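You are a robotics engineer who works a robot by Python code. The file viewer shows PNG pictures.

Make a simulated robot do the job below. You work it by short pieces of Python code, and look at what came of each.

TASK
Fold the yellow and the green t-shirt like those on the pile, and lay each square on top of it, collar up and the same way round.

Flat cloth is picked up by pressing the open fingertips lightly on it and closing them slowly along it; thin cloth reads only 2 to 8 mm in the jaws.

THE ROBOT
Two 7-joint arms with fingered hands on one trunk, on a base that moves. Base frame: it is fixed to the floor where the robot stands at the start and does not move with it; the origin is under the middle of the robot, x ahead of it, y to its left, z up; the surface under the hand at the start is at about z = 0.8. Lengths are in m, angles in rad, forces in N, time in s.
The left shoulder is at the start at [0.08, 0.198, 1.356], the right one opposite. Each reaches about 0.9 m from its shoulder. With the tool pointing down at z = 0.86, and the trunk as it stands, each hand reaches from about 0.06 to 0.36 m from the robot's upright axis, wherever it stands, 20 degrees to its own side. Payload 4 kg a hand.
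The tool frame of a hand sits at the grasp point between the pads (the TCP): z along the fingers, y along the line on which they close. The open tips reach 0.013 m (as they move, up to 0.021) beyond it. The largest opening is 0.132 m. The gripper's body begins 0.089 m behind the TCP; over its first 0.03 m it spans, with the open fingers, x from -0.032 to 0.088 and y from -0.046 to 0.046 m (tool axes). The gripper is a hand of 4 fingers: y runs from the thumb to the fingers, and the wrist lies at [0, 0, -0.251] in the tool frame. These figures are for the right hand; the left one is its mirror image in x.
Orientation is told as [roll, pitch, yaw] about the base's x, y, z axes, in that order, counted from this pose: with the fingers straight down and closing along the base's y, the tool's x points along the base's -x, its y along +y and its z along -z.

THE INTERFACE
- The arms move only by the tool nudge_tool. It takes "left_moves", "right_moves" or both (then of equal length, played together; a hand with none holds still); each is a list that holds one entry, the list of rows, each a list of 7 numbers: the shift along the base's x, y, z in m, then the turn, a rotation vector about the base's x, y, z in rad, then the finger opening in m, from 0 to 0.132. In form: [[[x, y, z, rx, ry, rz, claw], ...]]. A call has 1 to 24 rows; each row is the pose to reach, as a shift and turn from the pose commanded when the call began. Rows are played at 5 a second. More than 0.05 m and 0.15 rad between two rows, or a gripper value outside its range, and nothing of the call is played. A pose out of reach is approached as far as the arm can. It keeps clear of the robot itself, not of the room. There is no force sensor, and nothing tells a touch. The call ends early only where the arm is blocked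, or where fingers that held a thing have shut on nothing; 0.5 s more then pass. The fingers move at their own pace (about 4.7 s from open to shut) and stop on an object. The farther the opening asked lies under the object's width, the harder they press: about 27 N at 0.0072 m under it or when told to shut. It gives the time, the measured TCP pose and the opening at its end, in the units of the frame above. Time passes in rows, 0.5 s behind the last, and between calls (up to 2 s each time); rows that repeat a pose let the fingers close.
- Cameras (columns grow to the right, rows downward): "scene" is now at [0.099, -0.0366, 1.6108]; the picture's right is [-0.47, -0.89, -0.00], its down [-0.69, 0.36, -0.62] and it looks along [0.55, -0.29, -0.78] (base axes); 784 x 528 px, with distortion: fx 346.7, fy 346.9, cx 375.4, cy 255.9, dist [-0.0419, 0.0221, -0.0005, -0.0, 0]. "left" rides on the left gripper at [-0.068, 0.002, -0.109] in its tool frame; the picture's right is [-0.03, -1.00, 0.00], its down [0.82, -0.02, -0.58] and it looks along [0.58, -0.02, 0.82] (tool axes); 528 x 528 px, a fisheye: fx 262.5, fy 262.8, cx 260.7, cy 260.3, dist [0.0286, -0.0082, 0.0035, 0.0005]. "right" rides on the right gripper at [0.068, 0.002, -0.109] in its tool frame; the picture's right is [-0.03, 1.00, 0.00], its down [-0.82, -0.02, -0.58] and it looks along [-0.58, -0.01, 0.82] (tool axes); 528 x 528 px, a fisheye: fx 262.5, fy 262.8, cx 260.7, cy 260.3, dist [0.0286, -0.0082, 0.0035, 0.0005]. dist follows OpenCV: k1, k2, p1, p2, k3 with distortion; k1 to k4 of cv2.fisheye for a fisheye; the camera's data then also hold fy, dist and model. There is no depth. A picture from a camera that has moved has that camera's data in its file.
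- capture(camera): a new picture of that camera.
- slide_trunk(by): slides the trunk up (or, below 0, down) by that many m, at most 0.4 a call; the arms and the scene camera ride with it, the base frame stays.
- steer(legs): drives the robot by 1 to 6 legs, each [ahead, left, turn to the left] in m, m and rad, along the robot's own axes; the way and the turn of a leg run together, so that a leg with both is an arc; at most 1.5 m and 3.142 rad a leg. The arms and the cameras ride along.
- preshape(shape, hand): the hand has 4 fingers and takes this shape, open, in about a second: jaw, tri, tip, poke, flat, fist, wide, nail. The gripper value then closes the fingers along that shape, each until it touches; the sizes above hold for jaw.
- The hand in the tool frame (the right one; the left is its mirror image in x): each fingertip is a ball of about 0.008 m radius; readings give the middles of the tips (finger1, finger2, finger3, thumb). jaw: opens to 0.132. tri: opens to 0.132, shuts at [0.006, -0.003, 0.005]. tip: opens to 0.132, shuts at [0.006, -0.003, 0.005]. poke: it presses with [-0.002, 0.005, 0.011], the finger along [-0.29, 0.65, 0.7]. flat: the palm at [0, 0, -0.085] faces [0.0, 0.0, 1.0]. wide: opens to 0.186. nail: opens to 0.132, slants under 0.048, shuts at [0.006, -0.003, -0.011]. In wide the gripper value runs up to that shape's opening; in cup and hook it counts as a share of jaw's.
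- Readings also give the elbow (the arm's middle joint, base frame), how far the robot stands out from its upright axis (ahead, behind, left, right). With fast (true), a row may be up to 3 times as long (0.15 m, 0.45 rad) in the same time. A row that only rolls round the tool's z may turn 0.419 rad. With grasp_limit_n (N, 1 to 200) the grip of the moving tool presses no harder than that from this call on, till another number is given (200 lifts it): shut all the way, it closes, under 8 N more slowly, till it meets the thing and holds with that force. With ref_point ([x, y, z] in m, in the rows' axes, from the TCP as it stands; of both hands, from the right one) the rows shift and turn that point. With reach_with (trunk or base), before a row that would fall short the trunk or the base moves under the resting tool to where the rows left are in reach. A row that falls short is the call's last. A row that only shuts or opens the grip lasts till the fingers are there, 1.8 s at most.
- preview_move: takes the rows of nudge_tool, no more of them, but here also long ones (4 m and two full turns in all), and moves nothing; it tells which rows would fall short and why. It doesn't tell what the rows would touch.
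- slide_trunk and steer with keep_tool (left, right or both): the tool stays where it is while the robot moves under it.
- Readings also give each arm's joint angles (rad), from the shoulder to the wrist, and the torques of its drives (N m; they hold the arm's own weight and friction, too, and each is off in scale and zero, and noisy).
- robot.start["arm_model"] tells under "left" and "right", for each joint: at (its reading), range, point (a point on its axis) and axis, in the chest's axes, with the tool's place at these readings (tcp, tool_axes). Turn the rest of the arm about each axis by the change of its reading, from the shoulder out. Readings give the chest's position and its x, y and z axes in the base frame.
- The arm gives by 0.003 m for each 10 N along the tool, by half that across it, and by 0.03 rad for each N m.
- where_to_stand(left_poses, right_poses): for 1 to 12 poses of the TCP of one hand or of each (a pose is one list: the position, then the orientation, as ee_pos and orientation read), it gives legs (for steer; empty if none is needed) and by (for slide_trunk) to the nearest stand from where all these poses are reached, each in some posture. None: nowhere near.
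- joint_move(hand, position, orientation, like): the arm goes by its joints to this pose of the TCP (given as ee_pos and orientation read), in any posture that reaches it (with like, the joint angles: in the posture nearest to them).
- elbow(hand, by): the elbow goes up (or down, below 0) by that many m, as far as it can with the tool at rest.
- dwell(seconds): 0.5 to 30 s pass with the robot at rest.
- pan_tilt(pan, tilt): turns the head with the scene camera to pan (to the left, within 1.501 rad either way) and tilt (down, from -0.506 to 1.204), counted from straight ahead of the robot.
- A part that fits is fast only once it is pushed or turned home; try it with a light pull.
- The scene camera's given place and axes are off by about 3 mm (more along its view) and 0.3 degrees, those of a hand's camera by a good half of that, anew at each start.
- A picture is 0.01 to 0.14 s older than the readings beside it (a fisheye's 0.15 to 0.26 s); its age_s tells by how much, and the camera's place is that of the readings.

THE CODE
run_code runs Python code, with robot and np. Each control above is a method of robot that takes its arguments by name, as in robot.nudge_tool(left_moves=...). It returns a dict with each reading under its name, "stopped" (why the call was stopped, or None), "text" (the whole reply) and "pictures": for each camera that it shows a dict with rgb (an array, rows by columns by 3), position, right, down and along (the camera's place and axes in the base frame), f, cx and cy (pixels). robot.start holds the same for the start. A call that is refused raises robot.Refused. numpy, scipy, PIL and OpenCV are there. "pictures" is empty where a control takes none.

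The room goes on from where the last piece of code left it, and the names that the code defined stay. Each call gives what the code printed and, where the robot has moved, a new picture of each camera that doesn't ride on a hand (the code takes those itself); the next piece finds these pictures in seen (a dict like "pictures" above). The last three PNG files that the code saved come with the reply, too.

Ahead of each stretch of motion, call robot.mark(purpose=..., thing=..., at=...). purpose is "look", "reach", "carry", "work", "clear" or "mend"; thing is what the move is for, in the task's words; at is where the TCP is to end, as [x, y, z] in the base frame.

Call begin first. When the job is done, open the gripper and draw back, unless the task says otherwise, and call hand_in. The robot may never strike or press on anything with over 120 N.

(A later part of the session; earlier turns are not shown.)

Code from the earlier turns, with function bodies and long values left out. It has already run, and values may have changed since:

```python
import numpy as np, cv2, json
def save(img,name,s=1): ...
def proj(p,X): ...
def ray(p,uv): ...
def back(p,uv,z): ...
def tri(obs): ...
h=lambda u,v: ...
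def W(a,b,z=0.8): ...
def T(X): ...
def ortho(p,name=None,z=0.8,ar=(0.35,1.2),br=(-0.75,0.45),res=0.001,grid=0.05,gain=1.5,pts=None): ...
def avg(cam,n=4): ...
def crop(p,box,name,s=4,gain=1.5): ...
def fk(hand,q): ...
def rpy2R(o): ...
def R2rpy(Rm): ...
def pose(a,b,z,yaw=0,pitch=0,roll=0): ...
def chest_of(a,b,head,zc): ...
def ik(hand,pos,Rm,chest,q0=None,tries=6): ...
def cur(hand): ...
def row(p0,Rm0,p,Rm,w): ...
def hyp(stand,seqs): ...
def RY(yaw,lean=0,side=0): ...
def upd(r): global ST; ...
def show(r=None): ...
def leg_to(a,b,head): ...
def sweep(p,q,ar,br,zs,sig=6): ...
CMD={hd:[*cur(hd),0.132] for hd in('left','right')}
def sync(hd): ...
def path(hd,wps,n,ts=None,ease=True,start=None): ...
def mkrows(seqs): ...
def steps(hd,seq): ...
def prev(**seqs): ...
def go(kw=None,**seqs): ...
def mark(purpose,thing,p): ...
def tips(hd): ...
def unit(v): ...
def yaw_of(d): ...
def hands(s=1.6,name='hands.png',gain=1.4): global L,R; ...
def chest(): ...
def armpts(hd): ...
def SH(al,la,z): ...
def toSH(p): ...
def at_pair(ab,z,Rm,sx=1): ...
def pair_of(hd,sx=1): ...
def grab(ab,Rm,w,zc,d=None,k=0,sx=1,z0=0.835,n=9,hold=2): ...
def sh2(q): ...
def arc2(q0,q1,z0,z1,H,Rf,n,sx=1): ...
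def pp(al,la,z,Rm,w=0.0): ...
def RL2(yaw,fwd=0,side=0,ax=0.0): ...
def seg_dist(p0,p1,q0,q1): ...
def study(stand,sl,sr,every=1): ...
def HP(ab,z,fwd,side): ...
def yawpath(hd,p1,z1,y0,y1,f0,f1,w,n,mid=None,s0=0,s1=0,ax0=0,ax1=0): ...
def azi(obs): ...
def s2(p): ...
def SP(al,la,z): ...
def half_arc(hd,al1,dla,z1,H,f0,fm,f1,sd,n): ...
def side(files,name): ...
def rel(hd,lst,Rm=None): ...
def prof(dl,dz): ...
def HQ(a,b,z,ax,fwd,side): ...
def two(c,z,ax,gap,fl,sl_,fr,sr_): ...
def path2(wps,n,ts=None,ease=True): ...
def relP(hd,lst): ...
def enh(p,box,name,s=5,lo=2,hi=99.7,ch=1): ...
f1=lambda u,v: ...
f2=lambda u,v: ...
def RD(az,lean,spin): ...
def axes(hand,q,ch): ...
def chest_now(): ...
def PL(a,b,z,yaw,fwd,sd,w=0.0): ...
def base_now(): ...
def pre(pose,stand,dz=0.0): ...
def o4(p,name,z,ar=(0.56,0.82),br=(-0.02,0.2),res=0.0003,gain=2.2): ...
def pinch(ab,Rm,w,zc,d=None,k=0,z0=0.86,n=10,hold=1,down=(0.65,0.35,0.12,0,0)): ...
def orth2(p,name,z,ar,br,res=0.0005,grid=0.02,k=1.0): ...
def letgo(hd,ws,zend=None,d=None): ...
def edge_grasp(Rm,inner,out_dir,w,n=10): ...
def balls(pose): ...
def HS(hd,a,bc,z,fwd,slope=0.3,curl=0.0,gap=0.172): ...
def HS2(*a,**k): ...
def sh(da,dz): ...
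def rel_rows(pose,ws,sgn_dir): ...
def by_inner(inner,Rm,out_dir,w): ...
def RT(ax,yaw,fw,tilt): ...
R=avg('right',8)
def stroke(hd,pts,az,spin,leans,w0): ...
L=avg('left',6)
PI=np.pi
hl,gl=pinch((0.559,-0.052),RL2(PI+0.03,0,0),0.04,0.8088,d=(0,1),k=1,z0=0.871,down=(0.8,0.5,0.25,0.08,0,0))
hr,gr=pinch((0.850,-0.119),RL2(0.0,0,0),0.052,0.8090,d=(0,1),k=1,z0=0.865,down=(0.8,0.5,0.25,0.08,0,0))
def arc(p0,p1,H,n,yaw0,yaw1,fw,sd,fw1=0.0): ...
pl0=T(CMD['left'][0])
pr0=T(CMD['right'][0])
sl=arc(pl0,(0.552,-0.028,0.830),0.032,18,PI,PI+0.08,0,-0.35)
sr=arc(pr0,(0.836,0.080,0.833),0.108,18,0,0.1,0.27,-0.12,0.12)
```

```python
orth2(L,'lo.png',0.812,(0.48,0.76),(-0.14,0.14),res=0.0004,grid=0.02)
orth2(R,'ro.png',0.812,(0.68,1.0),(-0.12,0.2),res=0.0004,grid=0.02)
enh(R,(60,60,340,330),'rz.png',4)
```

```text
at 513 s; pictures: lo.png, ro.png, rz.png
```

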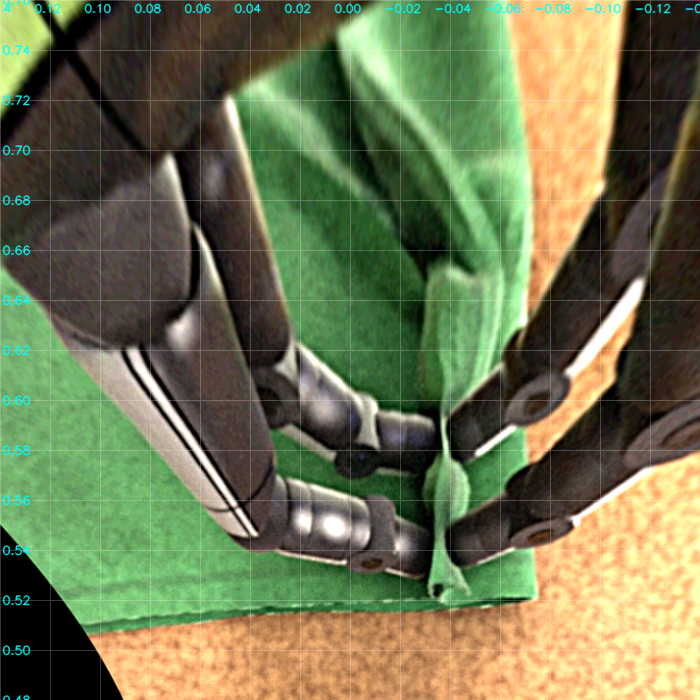

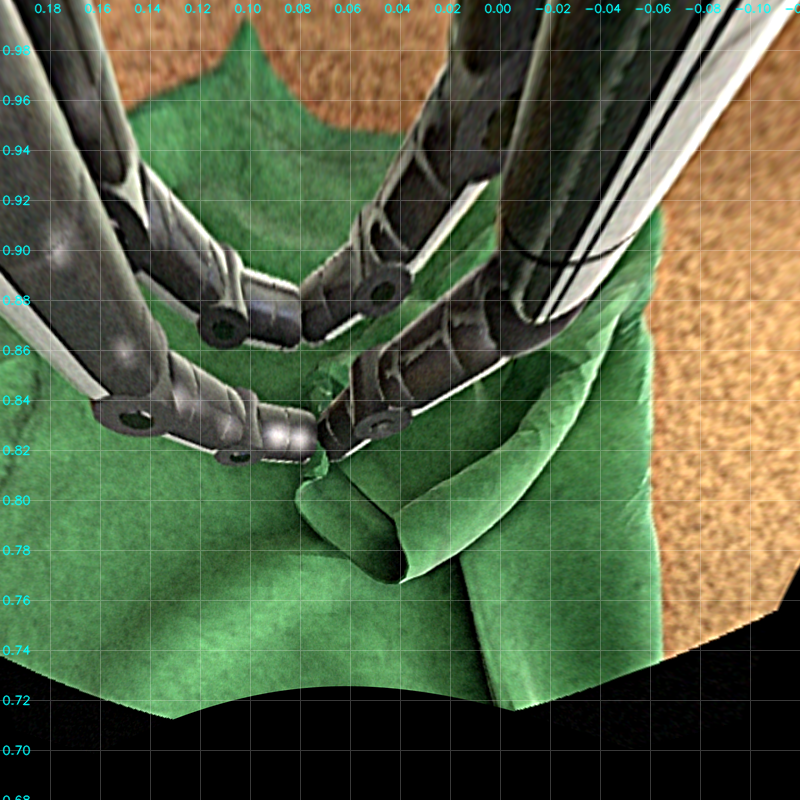

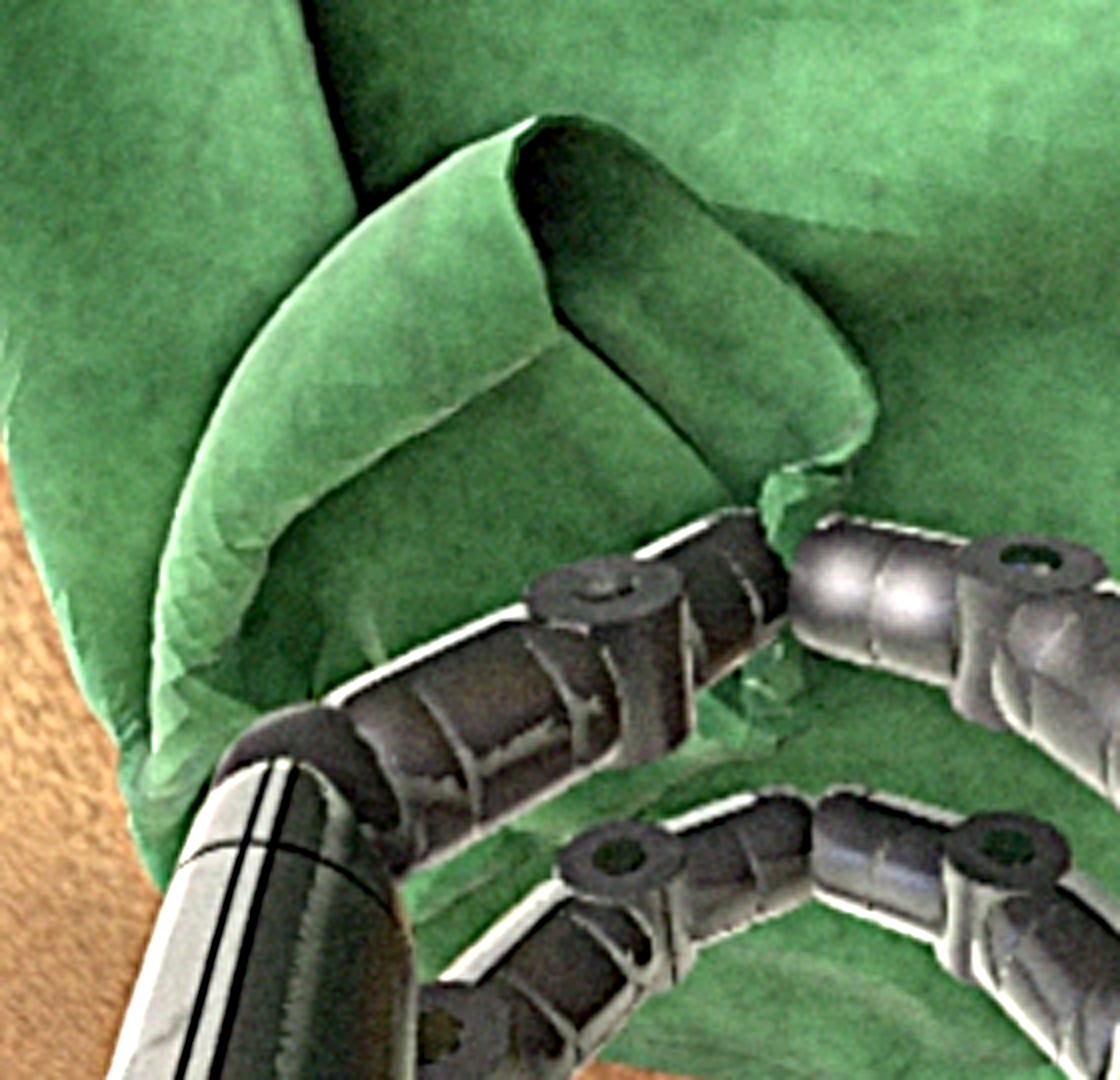

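```python
def sweep(pts,Rs,ws,od): return [by_inner(p_,R_,od,w_) for p_,R_,w_ in zip(pts,Rs,ws)]
print(balls(CMD['left']),balls(CMD['right']))
# tighten
l1=path('left',[PL(0.551,-0.022,0.829,PI+0.06,0,-0.05)],5)
r1=path('right',[PL(0.853,0.094,0.832,0.1,0.10,0.05)],5)
ws=[0.012,0.02,0.026,0.03,0.03,0.03,0.03,0.03,0.03,0.03,0.03,0.03,0.03,0.03]
db=[0,0,0,0.002,0.007,0.014,0.022,0.030,0.038,0.046,0.054,0.062,0.070,0.076]
zl=[0.8245,0.824,0.8235,0.823,0.8225,0.822,0.8215,0.821,0.821,0.821,0.824,0.834,0.850,0.864]
tl=[0.02,0.08,0.14,0.18]+[0.2]*8+[0.15,0.1]
l2=sweep([(0.551,-0.037+d,z) for d,z in zip(db,zl)],[RL2(PI+0.06,0,t) for t in tl],ws,(0,1))
r2=sweep([(0.854,0.081+0.8*d,z+0.004) for d,z in zip(db,zl)],[RL2(0.1,0.10,0.05+t) for t in tl],ws,(0,1))
sl=l1+l2; sr=r1+r2
print(balls(sl[4]),balls(sl[5]),balls(sr[4]),balls(sr[5]),balls(sr[12]))
if prev(left=sl,right=sr):
    mark('work','green t-shirt',sr[-1][0])
    go(left=sl,right=sr); show(); hands()
    orth2(L,'lo.png',0.812,(0.48,0.80),(-0.14,0.22),res=0.0005,grid=0.02)
    orth2(R,'ro.png',0.812,(0.68,1.0),(-0.10,0.34),res=0.0005,grid=0.02)
```

```text
[[ 0.571 -0.036  0.828]
 [ 0.535 -0.039  0.829]
 [ 0.569 -0.021  0.822]
 [ 0.533 -0.024  0.823]] [[0.818 0.085 0.825]
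 [0.854 0.089 0.829]
 [0.82  0.07  0.827]
 [0.855 0.073 0.831]]
[[ 0.569 -0.029  0.824]
 [ 0.534 -0.031  0.824]
 [ 0.568 -0.013  0.824]
 [ 0.533 -0.015  0.824]] [[ 0.569 -0.036  0.825]
 [ 0.533 -0.038  0.824]
 [ 0.567 -0.008  0.825]
 [ 0.531 -0.01   0.825]] [[0.835 0.1   0.825]
 [0.871 0.104 0.829]
 [0.836 0.085 0.825]
 [0.872 0.088 0.829]] [[0.833 0.107 0.828]
 [0.869 0.111 0.832]
 [0.836 0.079 0.827]
 [0.872 0.083 0.83 ]] [[0.831 0.148 0.834]
 [0.867 0.151 0.838]
 [0.836 0.103 0.823]
 [0.872 0.107 0.827]]
{'left': (np.float64(0.017), 0.077), 'right': (np.float64(0.016), 0.06)} every row is in reach
t=520.4 stop=None base a,b,head=[ 0.281 -0.192  0.475] chest z=1.344
 left tcp=[0.5498 0.0608 0.8717] rpy=[-0.103  0.007  3.199] w=0.0306 elbow=[0.253 0.022 1.036]
   q=[-0.433, -0.466, 0.658, 1.78, 1.986, 2.574, 0.501] tau=[0.3, 6.11, 10.7, 5.26, -0.06, -0.13, 0.01]
 right tcp=[0.8506 0.1632 0.8755] rpy=[ 0.14  -0.113  0.092] w=0.0296 elbow=[ 0.629 -0.108  1.17 ]
   q=[-0.396, 0.927, -0.009, 0.621, 2.677, 1.623, 1.854] tau=[1.03, 27.96, 9.88, 4.51, 0.34, -0.02, -0.01]
at 520 s; pictures: scene, hands.png, lo.png, ro.png
```

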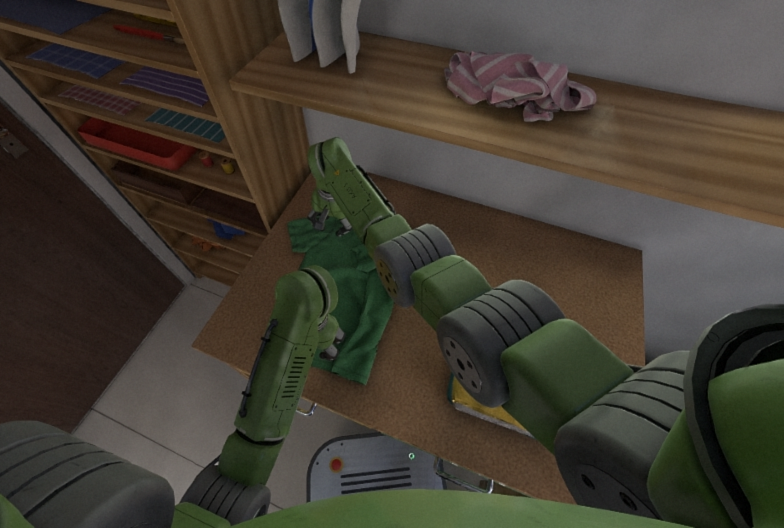

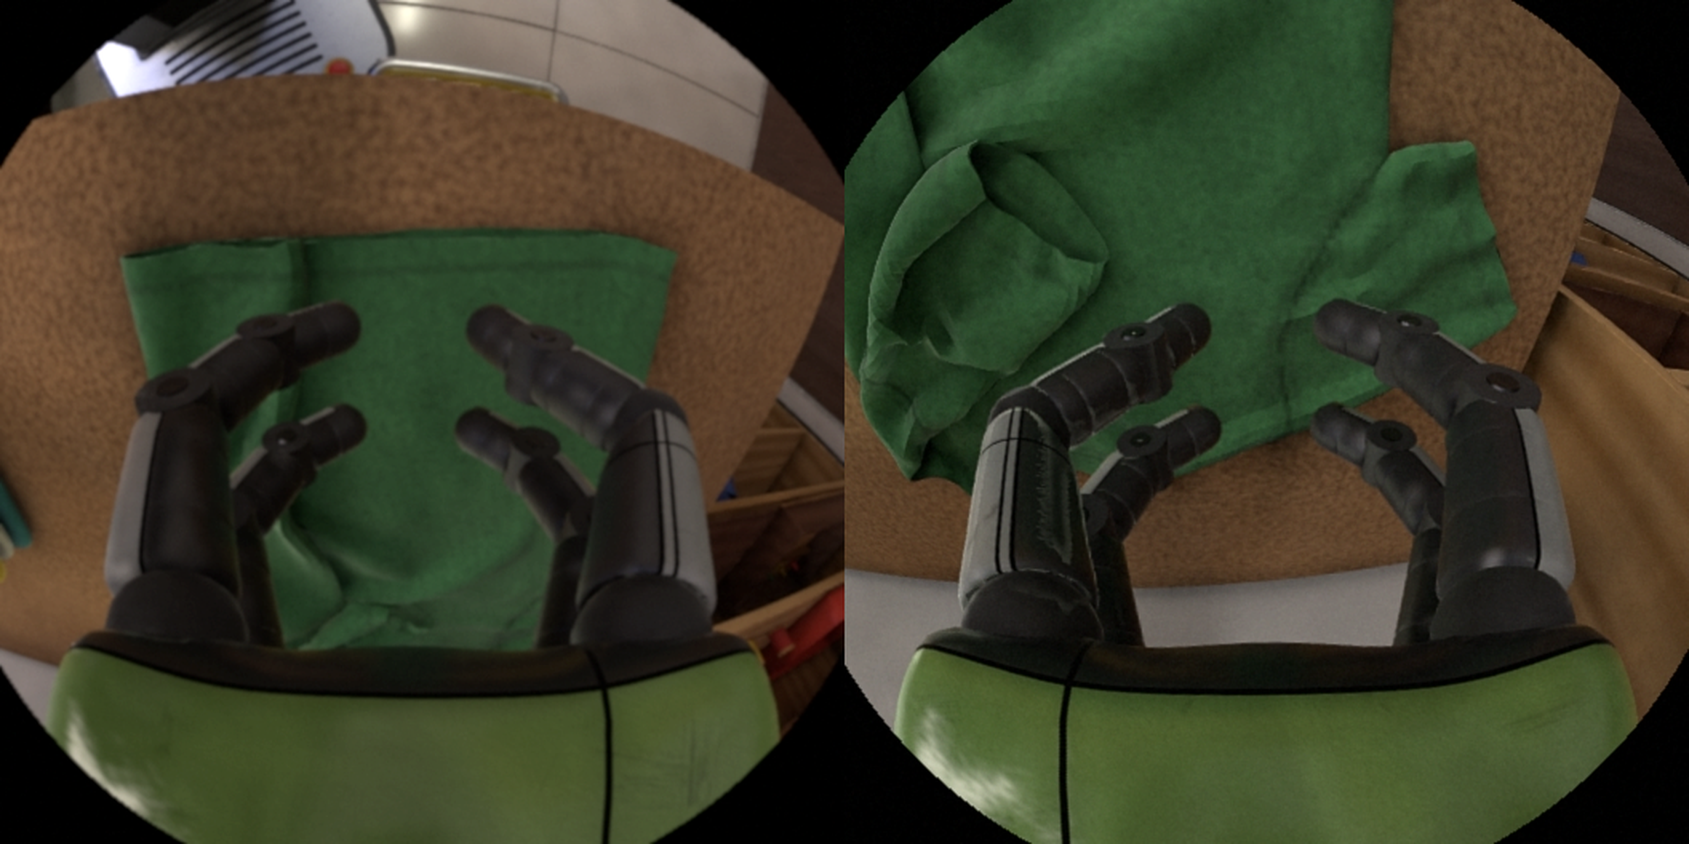

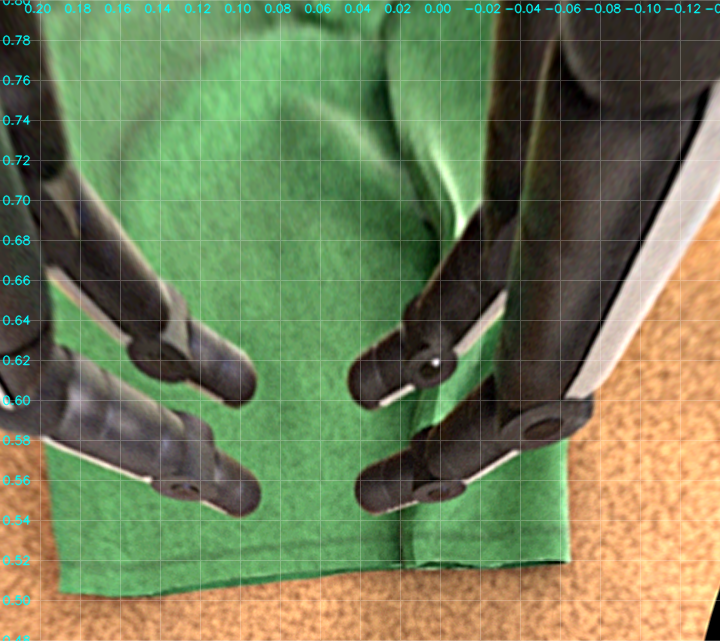

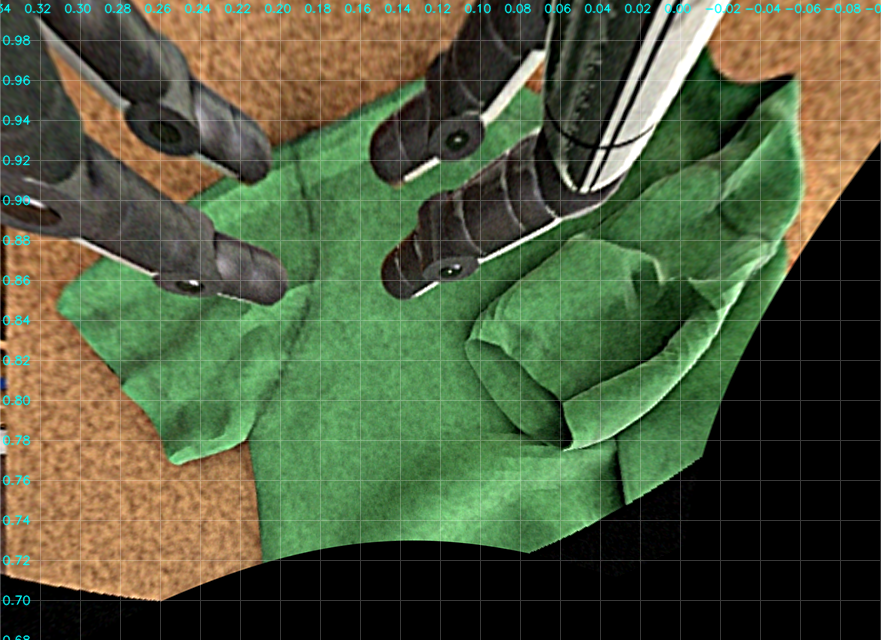

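```python
stand=(0.30,-0.045,0.5)
def arc(p0,p1,H,n,yaw0,yaw1,fw,sd,fw1=0.0,fw0=0.0):
    out=[]
    for i in range(1,n+1):
        s=i/n; s=0.6*s+0.4*(0.5-0.5*np.cos(PI*s)); f=PI*s; c=0.5-0.5*np.cos(f)
        p=np.array(p0)+(np.array(p1)-p0)*c+[0,0,H*np.sin(f)]
        out.append(PL(p[0],p[1],p[2],yaw0+(yaw1-yaw0)*(0.7*s+0.3*c),fw*np.sin(f)+fw1*c+fw0*(1-c),sd*c))
    return out
hl,gl=pinch((0.538,0.176),RL2(PI+0.05,0,0),0.04,0.8088,d=(0,-1),k=1,z0=0.862)
hr,gr=pinch((0.855,0.273),RL2(-0.93,0,0),0.042,0.8088,d=(-0.8,-0.6),k=1,z0=0.86)
al=arc(T(gl[-1][0]),(0.541,0.094,0.830),0.025,22,PI+0.05,PI+0.05,0,0.3)
ar=arc(T(gr[-1][0]),(0.852,0.011,0.84),0.10,22,-0.93,1.0,0.27,0.15,0.05)
study((*stand,1.344),[hl,gl[4],gl[-1]]+al[::4]+[al[-1]],[hr,gr[4],gr[-1]]+ar[::4]+[ar[-1]])
```

```text
0 l e=0.000 wrist=[0.54 0.18 1.12] q=[-0.5 -0.5  0.6  1.9  2.1  2.6  0.5] | r e=0.000 wrist=[0.86 0.27 1.12] q=[-0.4  1.  -0.1  0.5  2.6  1.8  2.8] gap 0.187
1 l e=0.000 wrist=[0.54 0.18 1.07] q=[-0.5 -0.5  0.4  1.8  2.3  2.3  0.7] | r e=0.010 wrist=[0.85 0.26 1.07] q=[-0.4  1.1 -0.2  0.3  2.7  1.4  2.9] gap 0.211
2 l e=0.000 wrist=[0.54 0.16 1.07] q=[-0.5 -0.5  0.4  1.8  2.3  2.3  0.8] | r e=0.000 wrist=[0.84 0.26 1.07] q=[-0.4  1.3 -0.4  0.3  2.8  1.4  3. ] gap 0.211
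3 l e=0.000 wrist=[0.54 0.16 1.07] q=[-0.5 -0.5  0.4  1.8  2.3  2.3  0.8] | r e=0.000 wrist=[0.83 0.26 1.07] q=[-0.4  1.1 -0.4  0.8  2.6  1.7  2.8] gap 0.176
4 l e=0.000 wrist=[0.54 0.15 1.08] q=[-0.6 -0.5  0.5  1.8  2.2  2.4  0.8] | r e=0.000 wrist=[0.8  0.24 1.12] q=[-0.4  0.9 -0.4  1.3  2.4  2.   2.4] gap 0.149
5 l e=0.000 wrist=[0.54 0.11 1.09] q=[-0.7 -0.5  0.5  1.8  2.1  2.5  0.8] | r e=0.000 wrist=[0.78 0.17 1.16] q=[-0.3  0.6 -0.4  1.8  2.2  2.3  1.7] gap 0.139
6 l e=0.000 wrist=[0.54 0.06 1.09] q=[-0.9 -0.5  0.6  1.7  1.9  2.6  0.9] | r e=0.000 wrist=[0.78 0.07 1.17] q=[-0.2  0.5 -0.4  2.1  2.2  2.4  1. ] gap 0.145
7 l e=0.000 wrist=[0.54 0.03 1.08] q=[-1.  -0.4  0.6  1.7  1.8  2.6  0.9] | r e=0.000 wrist=[ 0.8  -0.    1.14] q=[ 0.   0.4 -0.4  2.1  2.3  2.3  0.5] gap 0.155
8 l e=0.000 wrist=[0.54 0.02 1.07] q=[-1.  -0.4  0.6  1.7  1.8  2.6  1. ] | r e=0.000 wrist=[ 0.83 -0.03  1.1 ] q=[ 0.1  0.4 -0.4  1.9  2.4  2.3  0.2] gap 0.159
9 l e=0.000 wrist=[0.54 0.02 1.07] q=[-1.  -0.4  0.6  1.7  1.8  2.6  1. ] | r e=0.000 wrist=[ 0.84 -0.03  1.09] q=[ 0.1  0.4 -0.4  1.9  2.5  2.3  0.2] gap 0.160
at 520 s; pictures: none, as the robot has not moved
```

```python
hr,gr=pinch((0.854,0.272),RL2(-0.8,0.0,0),0.042,0.8088,d=(-0.72,-0.7),k=1,z0=0.86)
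print(balls(gr[4]))
ar=arc(T(gr[-1][0]),(0.852,0.011,0.84),0.10,22,-0.8,0.9,0.29,0.12,0.05)
for st in[(0.305,-0.04,0.5,1.30),(0.31,-0.04,0.52,1.31)]:
    print(st, np.hypot(0.47-st[0],0.29-st[1])); study(st,[hl,gl[4],gl[-1]]+al[4::6]+[al[-1]],[hr,gr[4],gr[-1]]+ar[4::6]+[ar[-1]])
```

```text
[[0.862 0.305 0.809]
 [0.887 0.279 0.809]
 [0.821 0.265 0.809]
 [0.846 0.239 0.809]]
(0.305, -0.04, 0.5, 1.3) 0.36895121628746524
0 l e=0.000 wrist=[0.54 0.18 1.12] q=[-0.5 -0.7  0.9  1.8  1.9  2.8  0.4] | r e=0.000 wrist=[0.85 0.27 1.12] q=[-0.4  0.8  0.1  0.7  2.4  2.1  2.5] gap 0.177
1 l e=0.000 wrist=[0.54 0.18 1.07] q=[-0.5 -0.6  0.7  1.8  2.2  2.5  0.6] | r e=0.000 wrist=[0.85 0.27 1.07] q=[-0.4  0.9 -0.   0.6  2.6  1.8  2.7] gap 0.184
2 l e=0.000 wrist=[0.54 0.16 1.07] q=[-0.6 -0.6  0.6  1.8  2.2  2.5  0.7] | r e=0.000 wrist=[0.84 0.26 1.07] q=[-0.4  0.8  0.1  0.8  2.5  2.   2.6] gap 0.165
3 l e=0.000 wrist=[0.54 0.15 1.08] q=[-0.6 -0.6  0.7  1.8  2.1  2.6  0.7] | r e=0.000 wrist=[0.8  0.24 1.12] q=[-0.4  0.5  0.3  1.   2.2  2.2  2.2] gap 0.147
4 l e=0.000 wrist=[0.54 0.09 1.1 ] q=[-0.8 -0.6  0.9  1.7  1.8  2.7  0.7] | r e=0.000 wrist=[0.77 0.12 1.17] q=[-0.3 -0.   0.8  1.4  2.1  2.3  1.4] gap 0.138
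5 l e=0.000 wrist=[0.54 0.03 1.08] q=[-1.  -0.6  0.9  1.6  1.7  2.8  0.8] | r e=0.000 wrist=[0.8  0.   1.14] q=[ 0.  -0.2  0.9  1.4  2.3  2.3  0.6] gap 0.150
6 l e=0.000 wrist=[0.54 0.02 1.07] q=[-1.  -0.5  0.9  1.6  1.7  2.7  0.9] | r e=0.000 wrist=[ 0.84 -0.02  1.09] q=[ 0.1 -0.2  0.8  1.3  2.4  2.3  0.3] gap 0.156
(0.31, -0.04, 0.52, 1.31) 0.36674241641784494
0 l e=0.000 wrist=[0.54 0.18 1.12] q=[-0.5 -0.6  0.8  1.8  2.   2.7  0.4] | r e=0.000 wrist=[0.85 0.27 1.12] q=[-0.3  0.8  0.1  0.8  2.4  2.1  2.5] gap 0.178
1 l e=0.000 wrist=[0.54 0.18 1.07] q=[-0.5 -0.5  0.6  1.8  2.2  2.4  0.7] | r e=0.000 wrist=[0.85 0.27 1.07] q=[-0.3  0.9 -0.   0.6  2.6  1.8  2.7] gap 0.186
2 l e=0.000 wrist=[0.54 0.16 1.07] q=[-0.6 -0.5  0.6  1.9  2.2  2.4  0.7] | r e=0.000 wrist=[0.84 0.26 1.07] q=[-0.3  0.7  0.1  0.8  2.5  1.9  2.6] gap 0.167
3 l e=0.000 wrist=[0.54 0.15 1.08] q=[-0.6 -0.6  0.7  1.8  2.1  2.5  0.7] | r e=0.000 wrist=[0.8  0.24 1.12] q=[-0.4  0.4  0.3  1.1  2.3  2.2  2.2] gap 0.149
4 l e=0.000 wrist=[0.54 0.09 1.1 ] q=[-0.8 -0.6  0.8  1.7  1.9  2.7  0.8] | r e=0.000 wrist=[0.77 0.12 1.17] q=[-0.3 -0.   0.7  1.4  2.1  2.3  1.4] gap 0.140
5 l e=0.000 wrist=[0.54 0.03 1.08] q=[-1.  -0.6  0.9  1.6  1.7  2.7  0.8] | r e=0.000 wrist=[0.8  0.   1.14] q=[ 0.  -0.3  0.8  1.5  2.3  2.3  0.6] gap 0.150
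6 l e=0.000 wrist=[0.54 0.02 1.07] q=[-1.  -0.5  0.8  1.6  1.7  2.7  0.9] | r e=0.000 wrist=[ 0.84 -0.02  1.09] q=[ 0.1 -0.2  0.8  1.3  2.4  2.3  0.3] gap 0.155
at 520 s; pictures: none, as the robot has not moved
```

```python
stand=(0.308,-0.042,0.51)
mark('reach','green t-shirt',hr[0])
r=upd(robot.steer(legs=[leg_to(*stand)],keep_tool='both')); print(r['stopped']); sync('left'); sync('right')
if r['stopped'] is None:
    r=upd(robot.slide_trunk(by=-0.032,keep_tool='both')); print(r['stopped']); sync('left'); sync('right')
    sl=path('left',[hl],9); sr=path('right',[hr],9)
    if prev(left=sl,right=sr):
        go(left=sl,right=sr)
show(); hands()
orth2(L,'lo.png',0.806,(0.47,0.71),(0.04,0.28),res=0.0004,grid=0.02)
orth2(R,'ro.png',0.806,(0.72,0.96),(0.12,0.36),res=0.0004,grid=0.02)
```

```text
None
None
{'left': (np.float64(0.017), 0.015), 'right': (np.float64(0.016), 0.131)} every row is in reach
t=527.8 stop=None base a,b,head=[ 0.308 -0.043  0.516] chest z=1.321
 left tcp=[0.5382 0.1766 0.8667] rpy=[0.    0.007 3.193] w=0.0394 elbow=[0.24  0.169 1.033]
   q=[-0.492, -0.696, 0.876, 1.792, 2.096, 2.574, 0.559] tau=[0.27, 4.26, 11.06, 5.38, 0.0, -0.07, 0.04]
 right tcp=[0.8546 0.2724 0.8652] rpy=[-0.005 -0.003 -0.798] w=0.0410 elbow=[0.655 0.037 1.127]
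   q=[-0.358, 0.874, -0.038, 0.82, 2.454, 2.042, 2.553] tau=[0.67, 26.53, 9.65, 5.4, 0.33, 0.29, -0.02]
at 528 s; pictures: scene, hands.png, lo.png, ro.png
```

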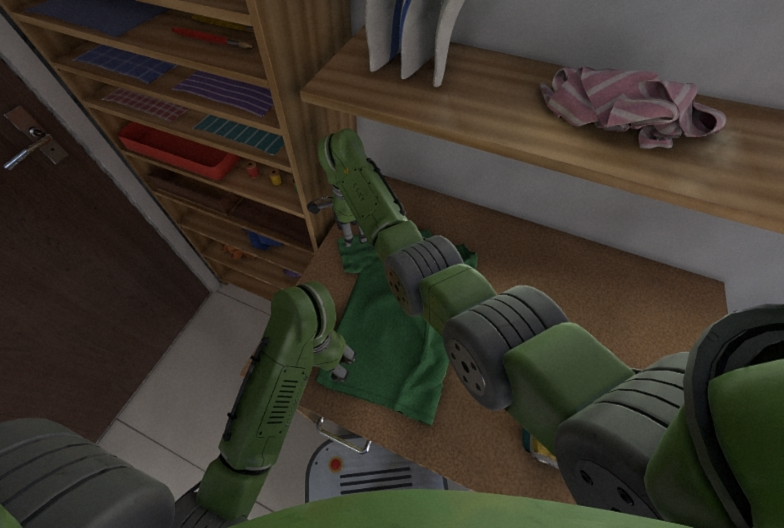

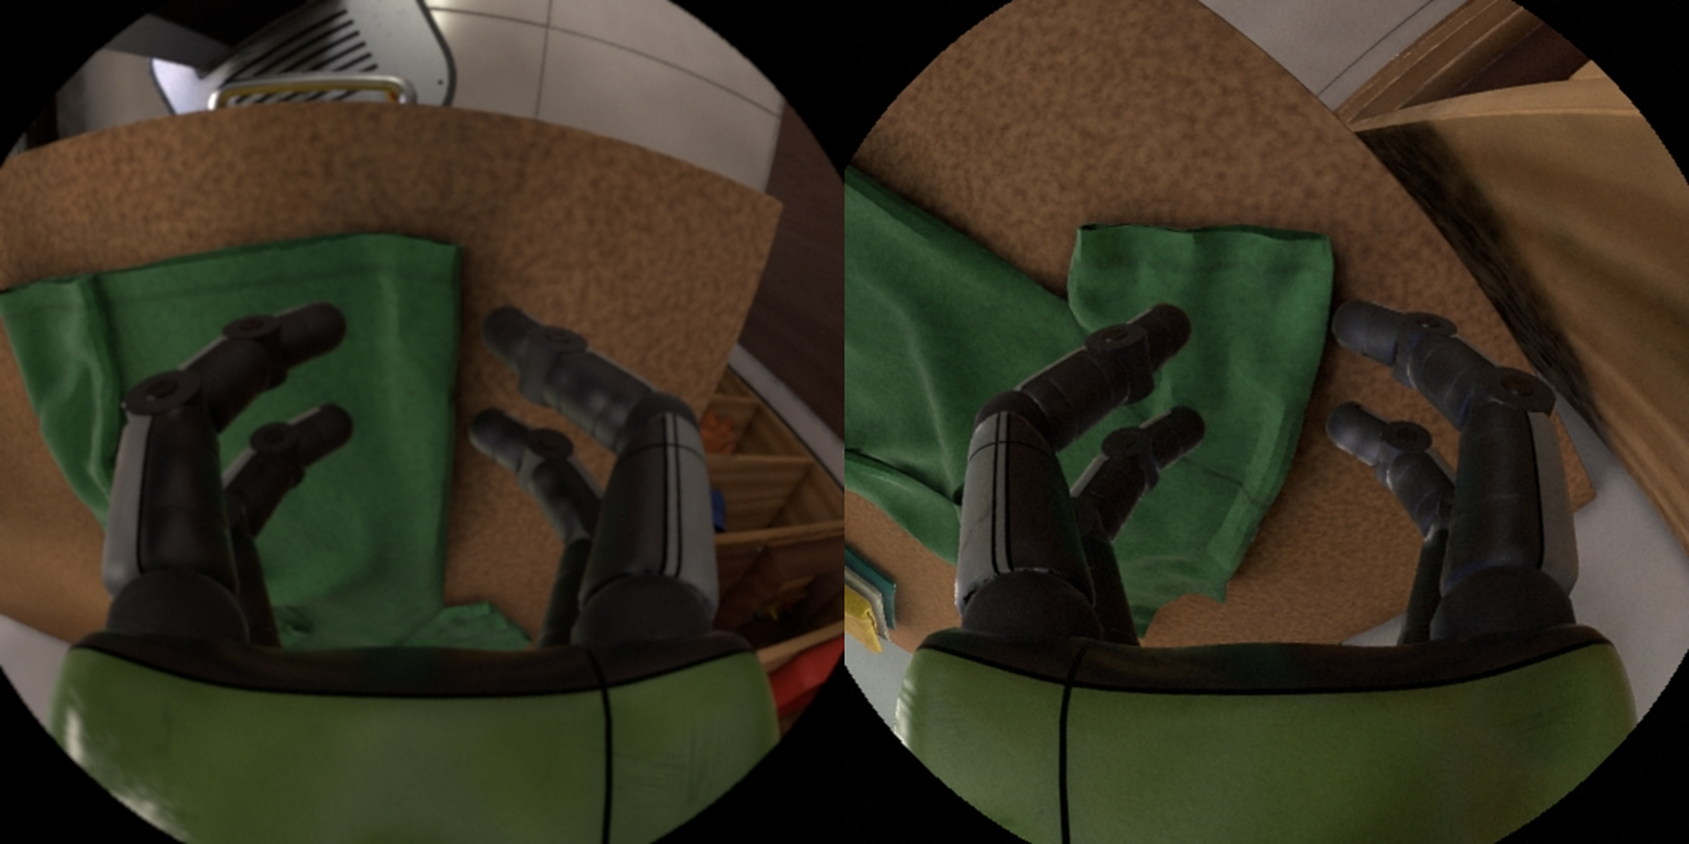

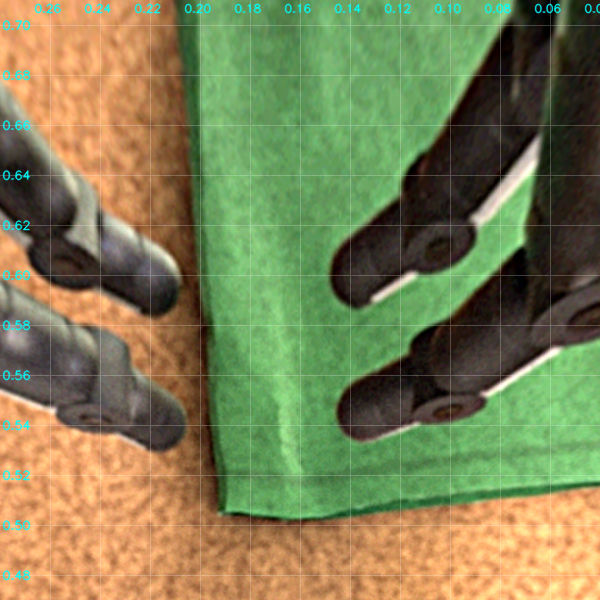

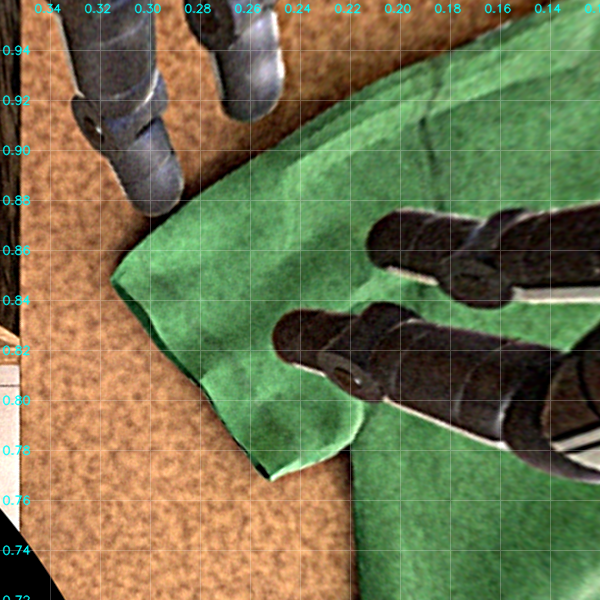

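```python
hl,gl=pinch((0.538,0.179),RL2(PI+0.09,0,0),0.04,0.8088,d=(0.09,-1),k=1,z0=0.862)
hr,gr=pinch((0.858,0.281),RL2(-0.85,0,0),0.044,0.8088,d=(-0.75,-0.66),k=1,z0=0.86)
print(balls(gl[4]),balls(gr[4]))
if prev(left=gl,right=gr):
    mark('reach','green t-shirt',gr[-1][0])
    go(left=gl,right=gr); show(); hands()
```

```text
[[0.558 0.153 0.809]
 [0.523 0.149 0.809]
 [0.553 0.209 0.809]
 [0.518 0.205 0.809]] [[0.869 0.314 0.809]
 [0.892 0.287 0.809]
 [0.824 0.275 0.809]
 [0.847 0.248 0.809]]
{'left': (np.float64(0.019), 0.04), 'right': (np.float64(0.02), 0.05)} every row is in reach
t=531.2 stop=None base a,b,head=[ 0.308 -0.043  0.516] chest z=1.321
 left tcp=[0.5398 0.161  0.8135] rpy=[0.00e+00 2.00e-03 3.23e+00] w=0.0130 elbow=[0.235 0.171 1.014]
   q=[-0.553, -0.579, 0.63, 1.805, 2.264, 2.353, 0.824] tau=[0.71, 3.75, 9.87, 5.25, 0.29, 0.11, -0.05]
 right tcp=[0.8429 0.2675 0.8139] rpy=[-0.002 -0.005 -0.847] w=0.0146 elbow=[0.648 0.033 1.115]
   q=[-0.368, 0.869, -0.115, 0.777, 2.548, 1.857, 2.709] tau=[1.23, 25.85, 9.02, 4.64, 0.16, 0.24, -0.07]
at 531 s; pictures: scene, hands.png
```

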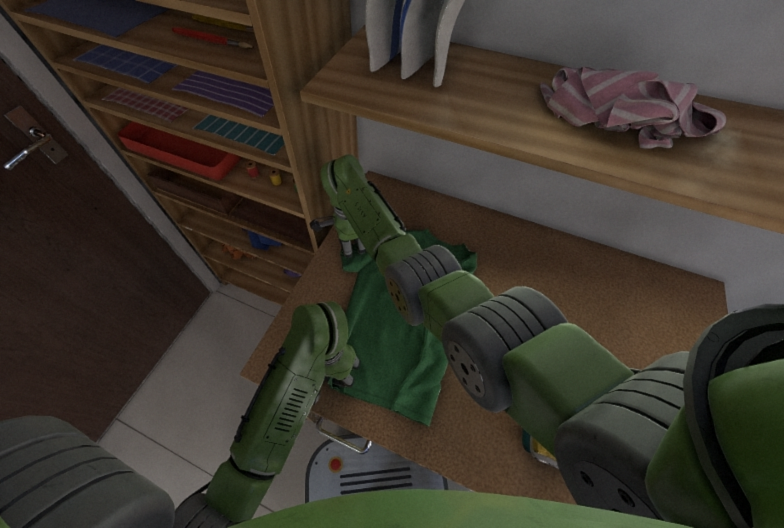

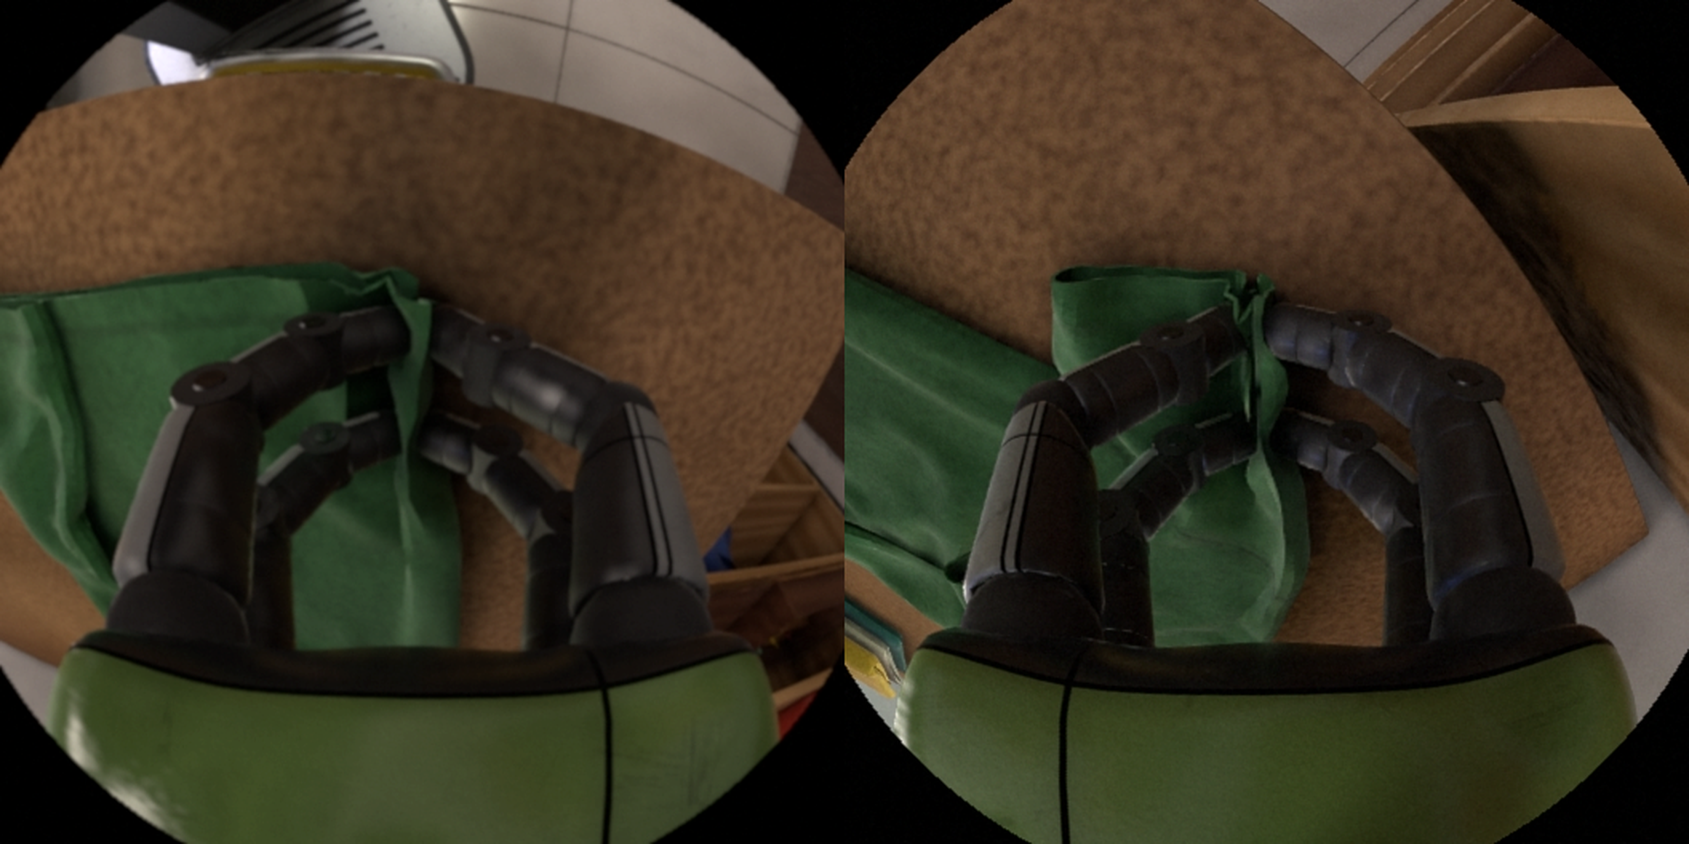

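```python
al=arc(T(CMD['left'][0]),(0.542,0.092,0.829),0.026,21,PI+0.09,PI+0.02,0,0.28)
ar=arc(T(CMD['right'][0]),(0.855,0.012,0.842),0.098,21,-0.85,0.95,0.29,0.12,0.05)
if prev(left=al,right=ar):
    mark('work','green t-shirt',ar[-1][0])
    go(left=al,right=ar); show(); hands()
    orth2(L,'lo.png',0.812,(0.47,0.80),(-0.10,0.22),res=0.0005,grid=0.02)
    S=avg('scene',4); orth2(S,'so.png',0.812,(0.46,1.06),(-0.16,0.26),res=0.0006,grid=0.05)
```

```text
{'left': (np.float64(0.006), 0.026), 'right': (np.float64(0.024), 0.122)} every row is in reach
t=535.9 stop=None base a,b,head=[ 0.308 -0.043  0.516] chest z=1.321
 left tcp=[0.5428 0.0918 0.8288] rpy=[-0.279  0.009  3.164] w=0.0121 elbow=[0.277 0.173 1.021]
   q=[-1.031, -0.517, 0.768, 1.599, 1.806, 2.604, 0.956] tau=[0.23, 5.67, 11.45, 5.9, -0.16, -0.21, -0.04]
 right tcp=[0.8556 0.0114 0.8416] rpy=[ 0.03  -0.131  0.944] w=0.0117 elbow=[ 0.566 -0.136  1.015]
   q=[0.11, -0.021, 0.449, 1.513, 2.375, 2.334, 0.194] tau=[-0.28, 14.87, 8.0, 5.08, 0.4, 0.05, 0.06]
at 536 s; pictures: scene, hands.png, lo.png, so.png
```

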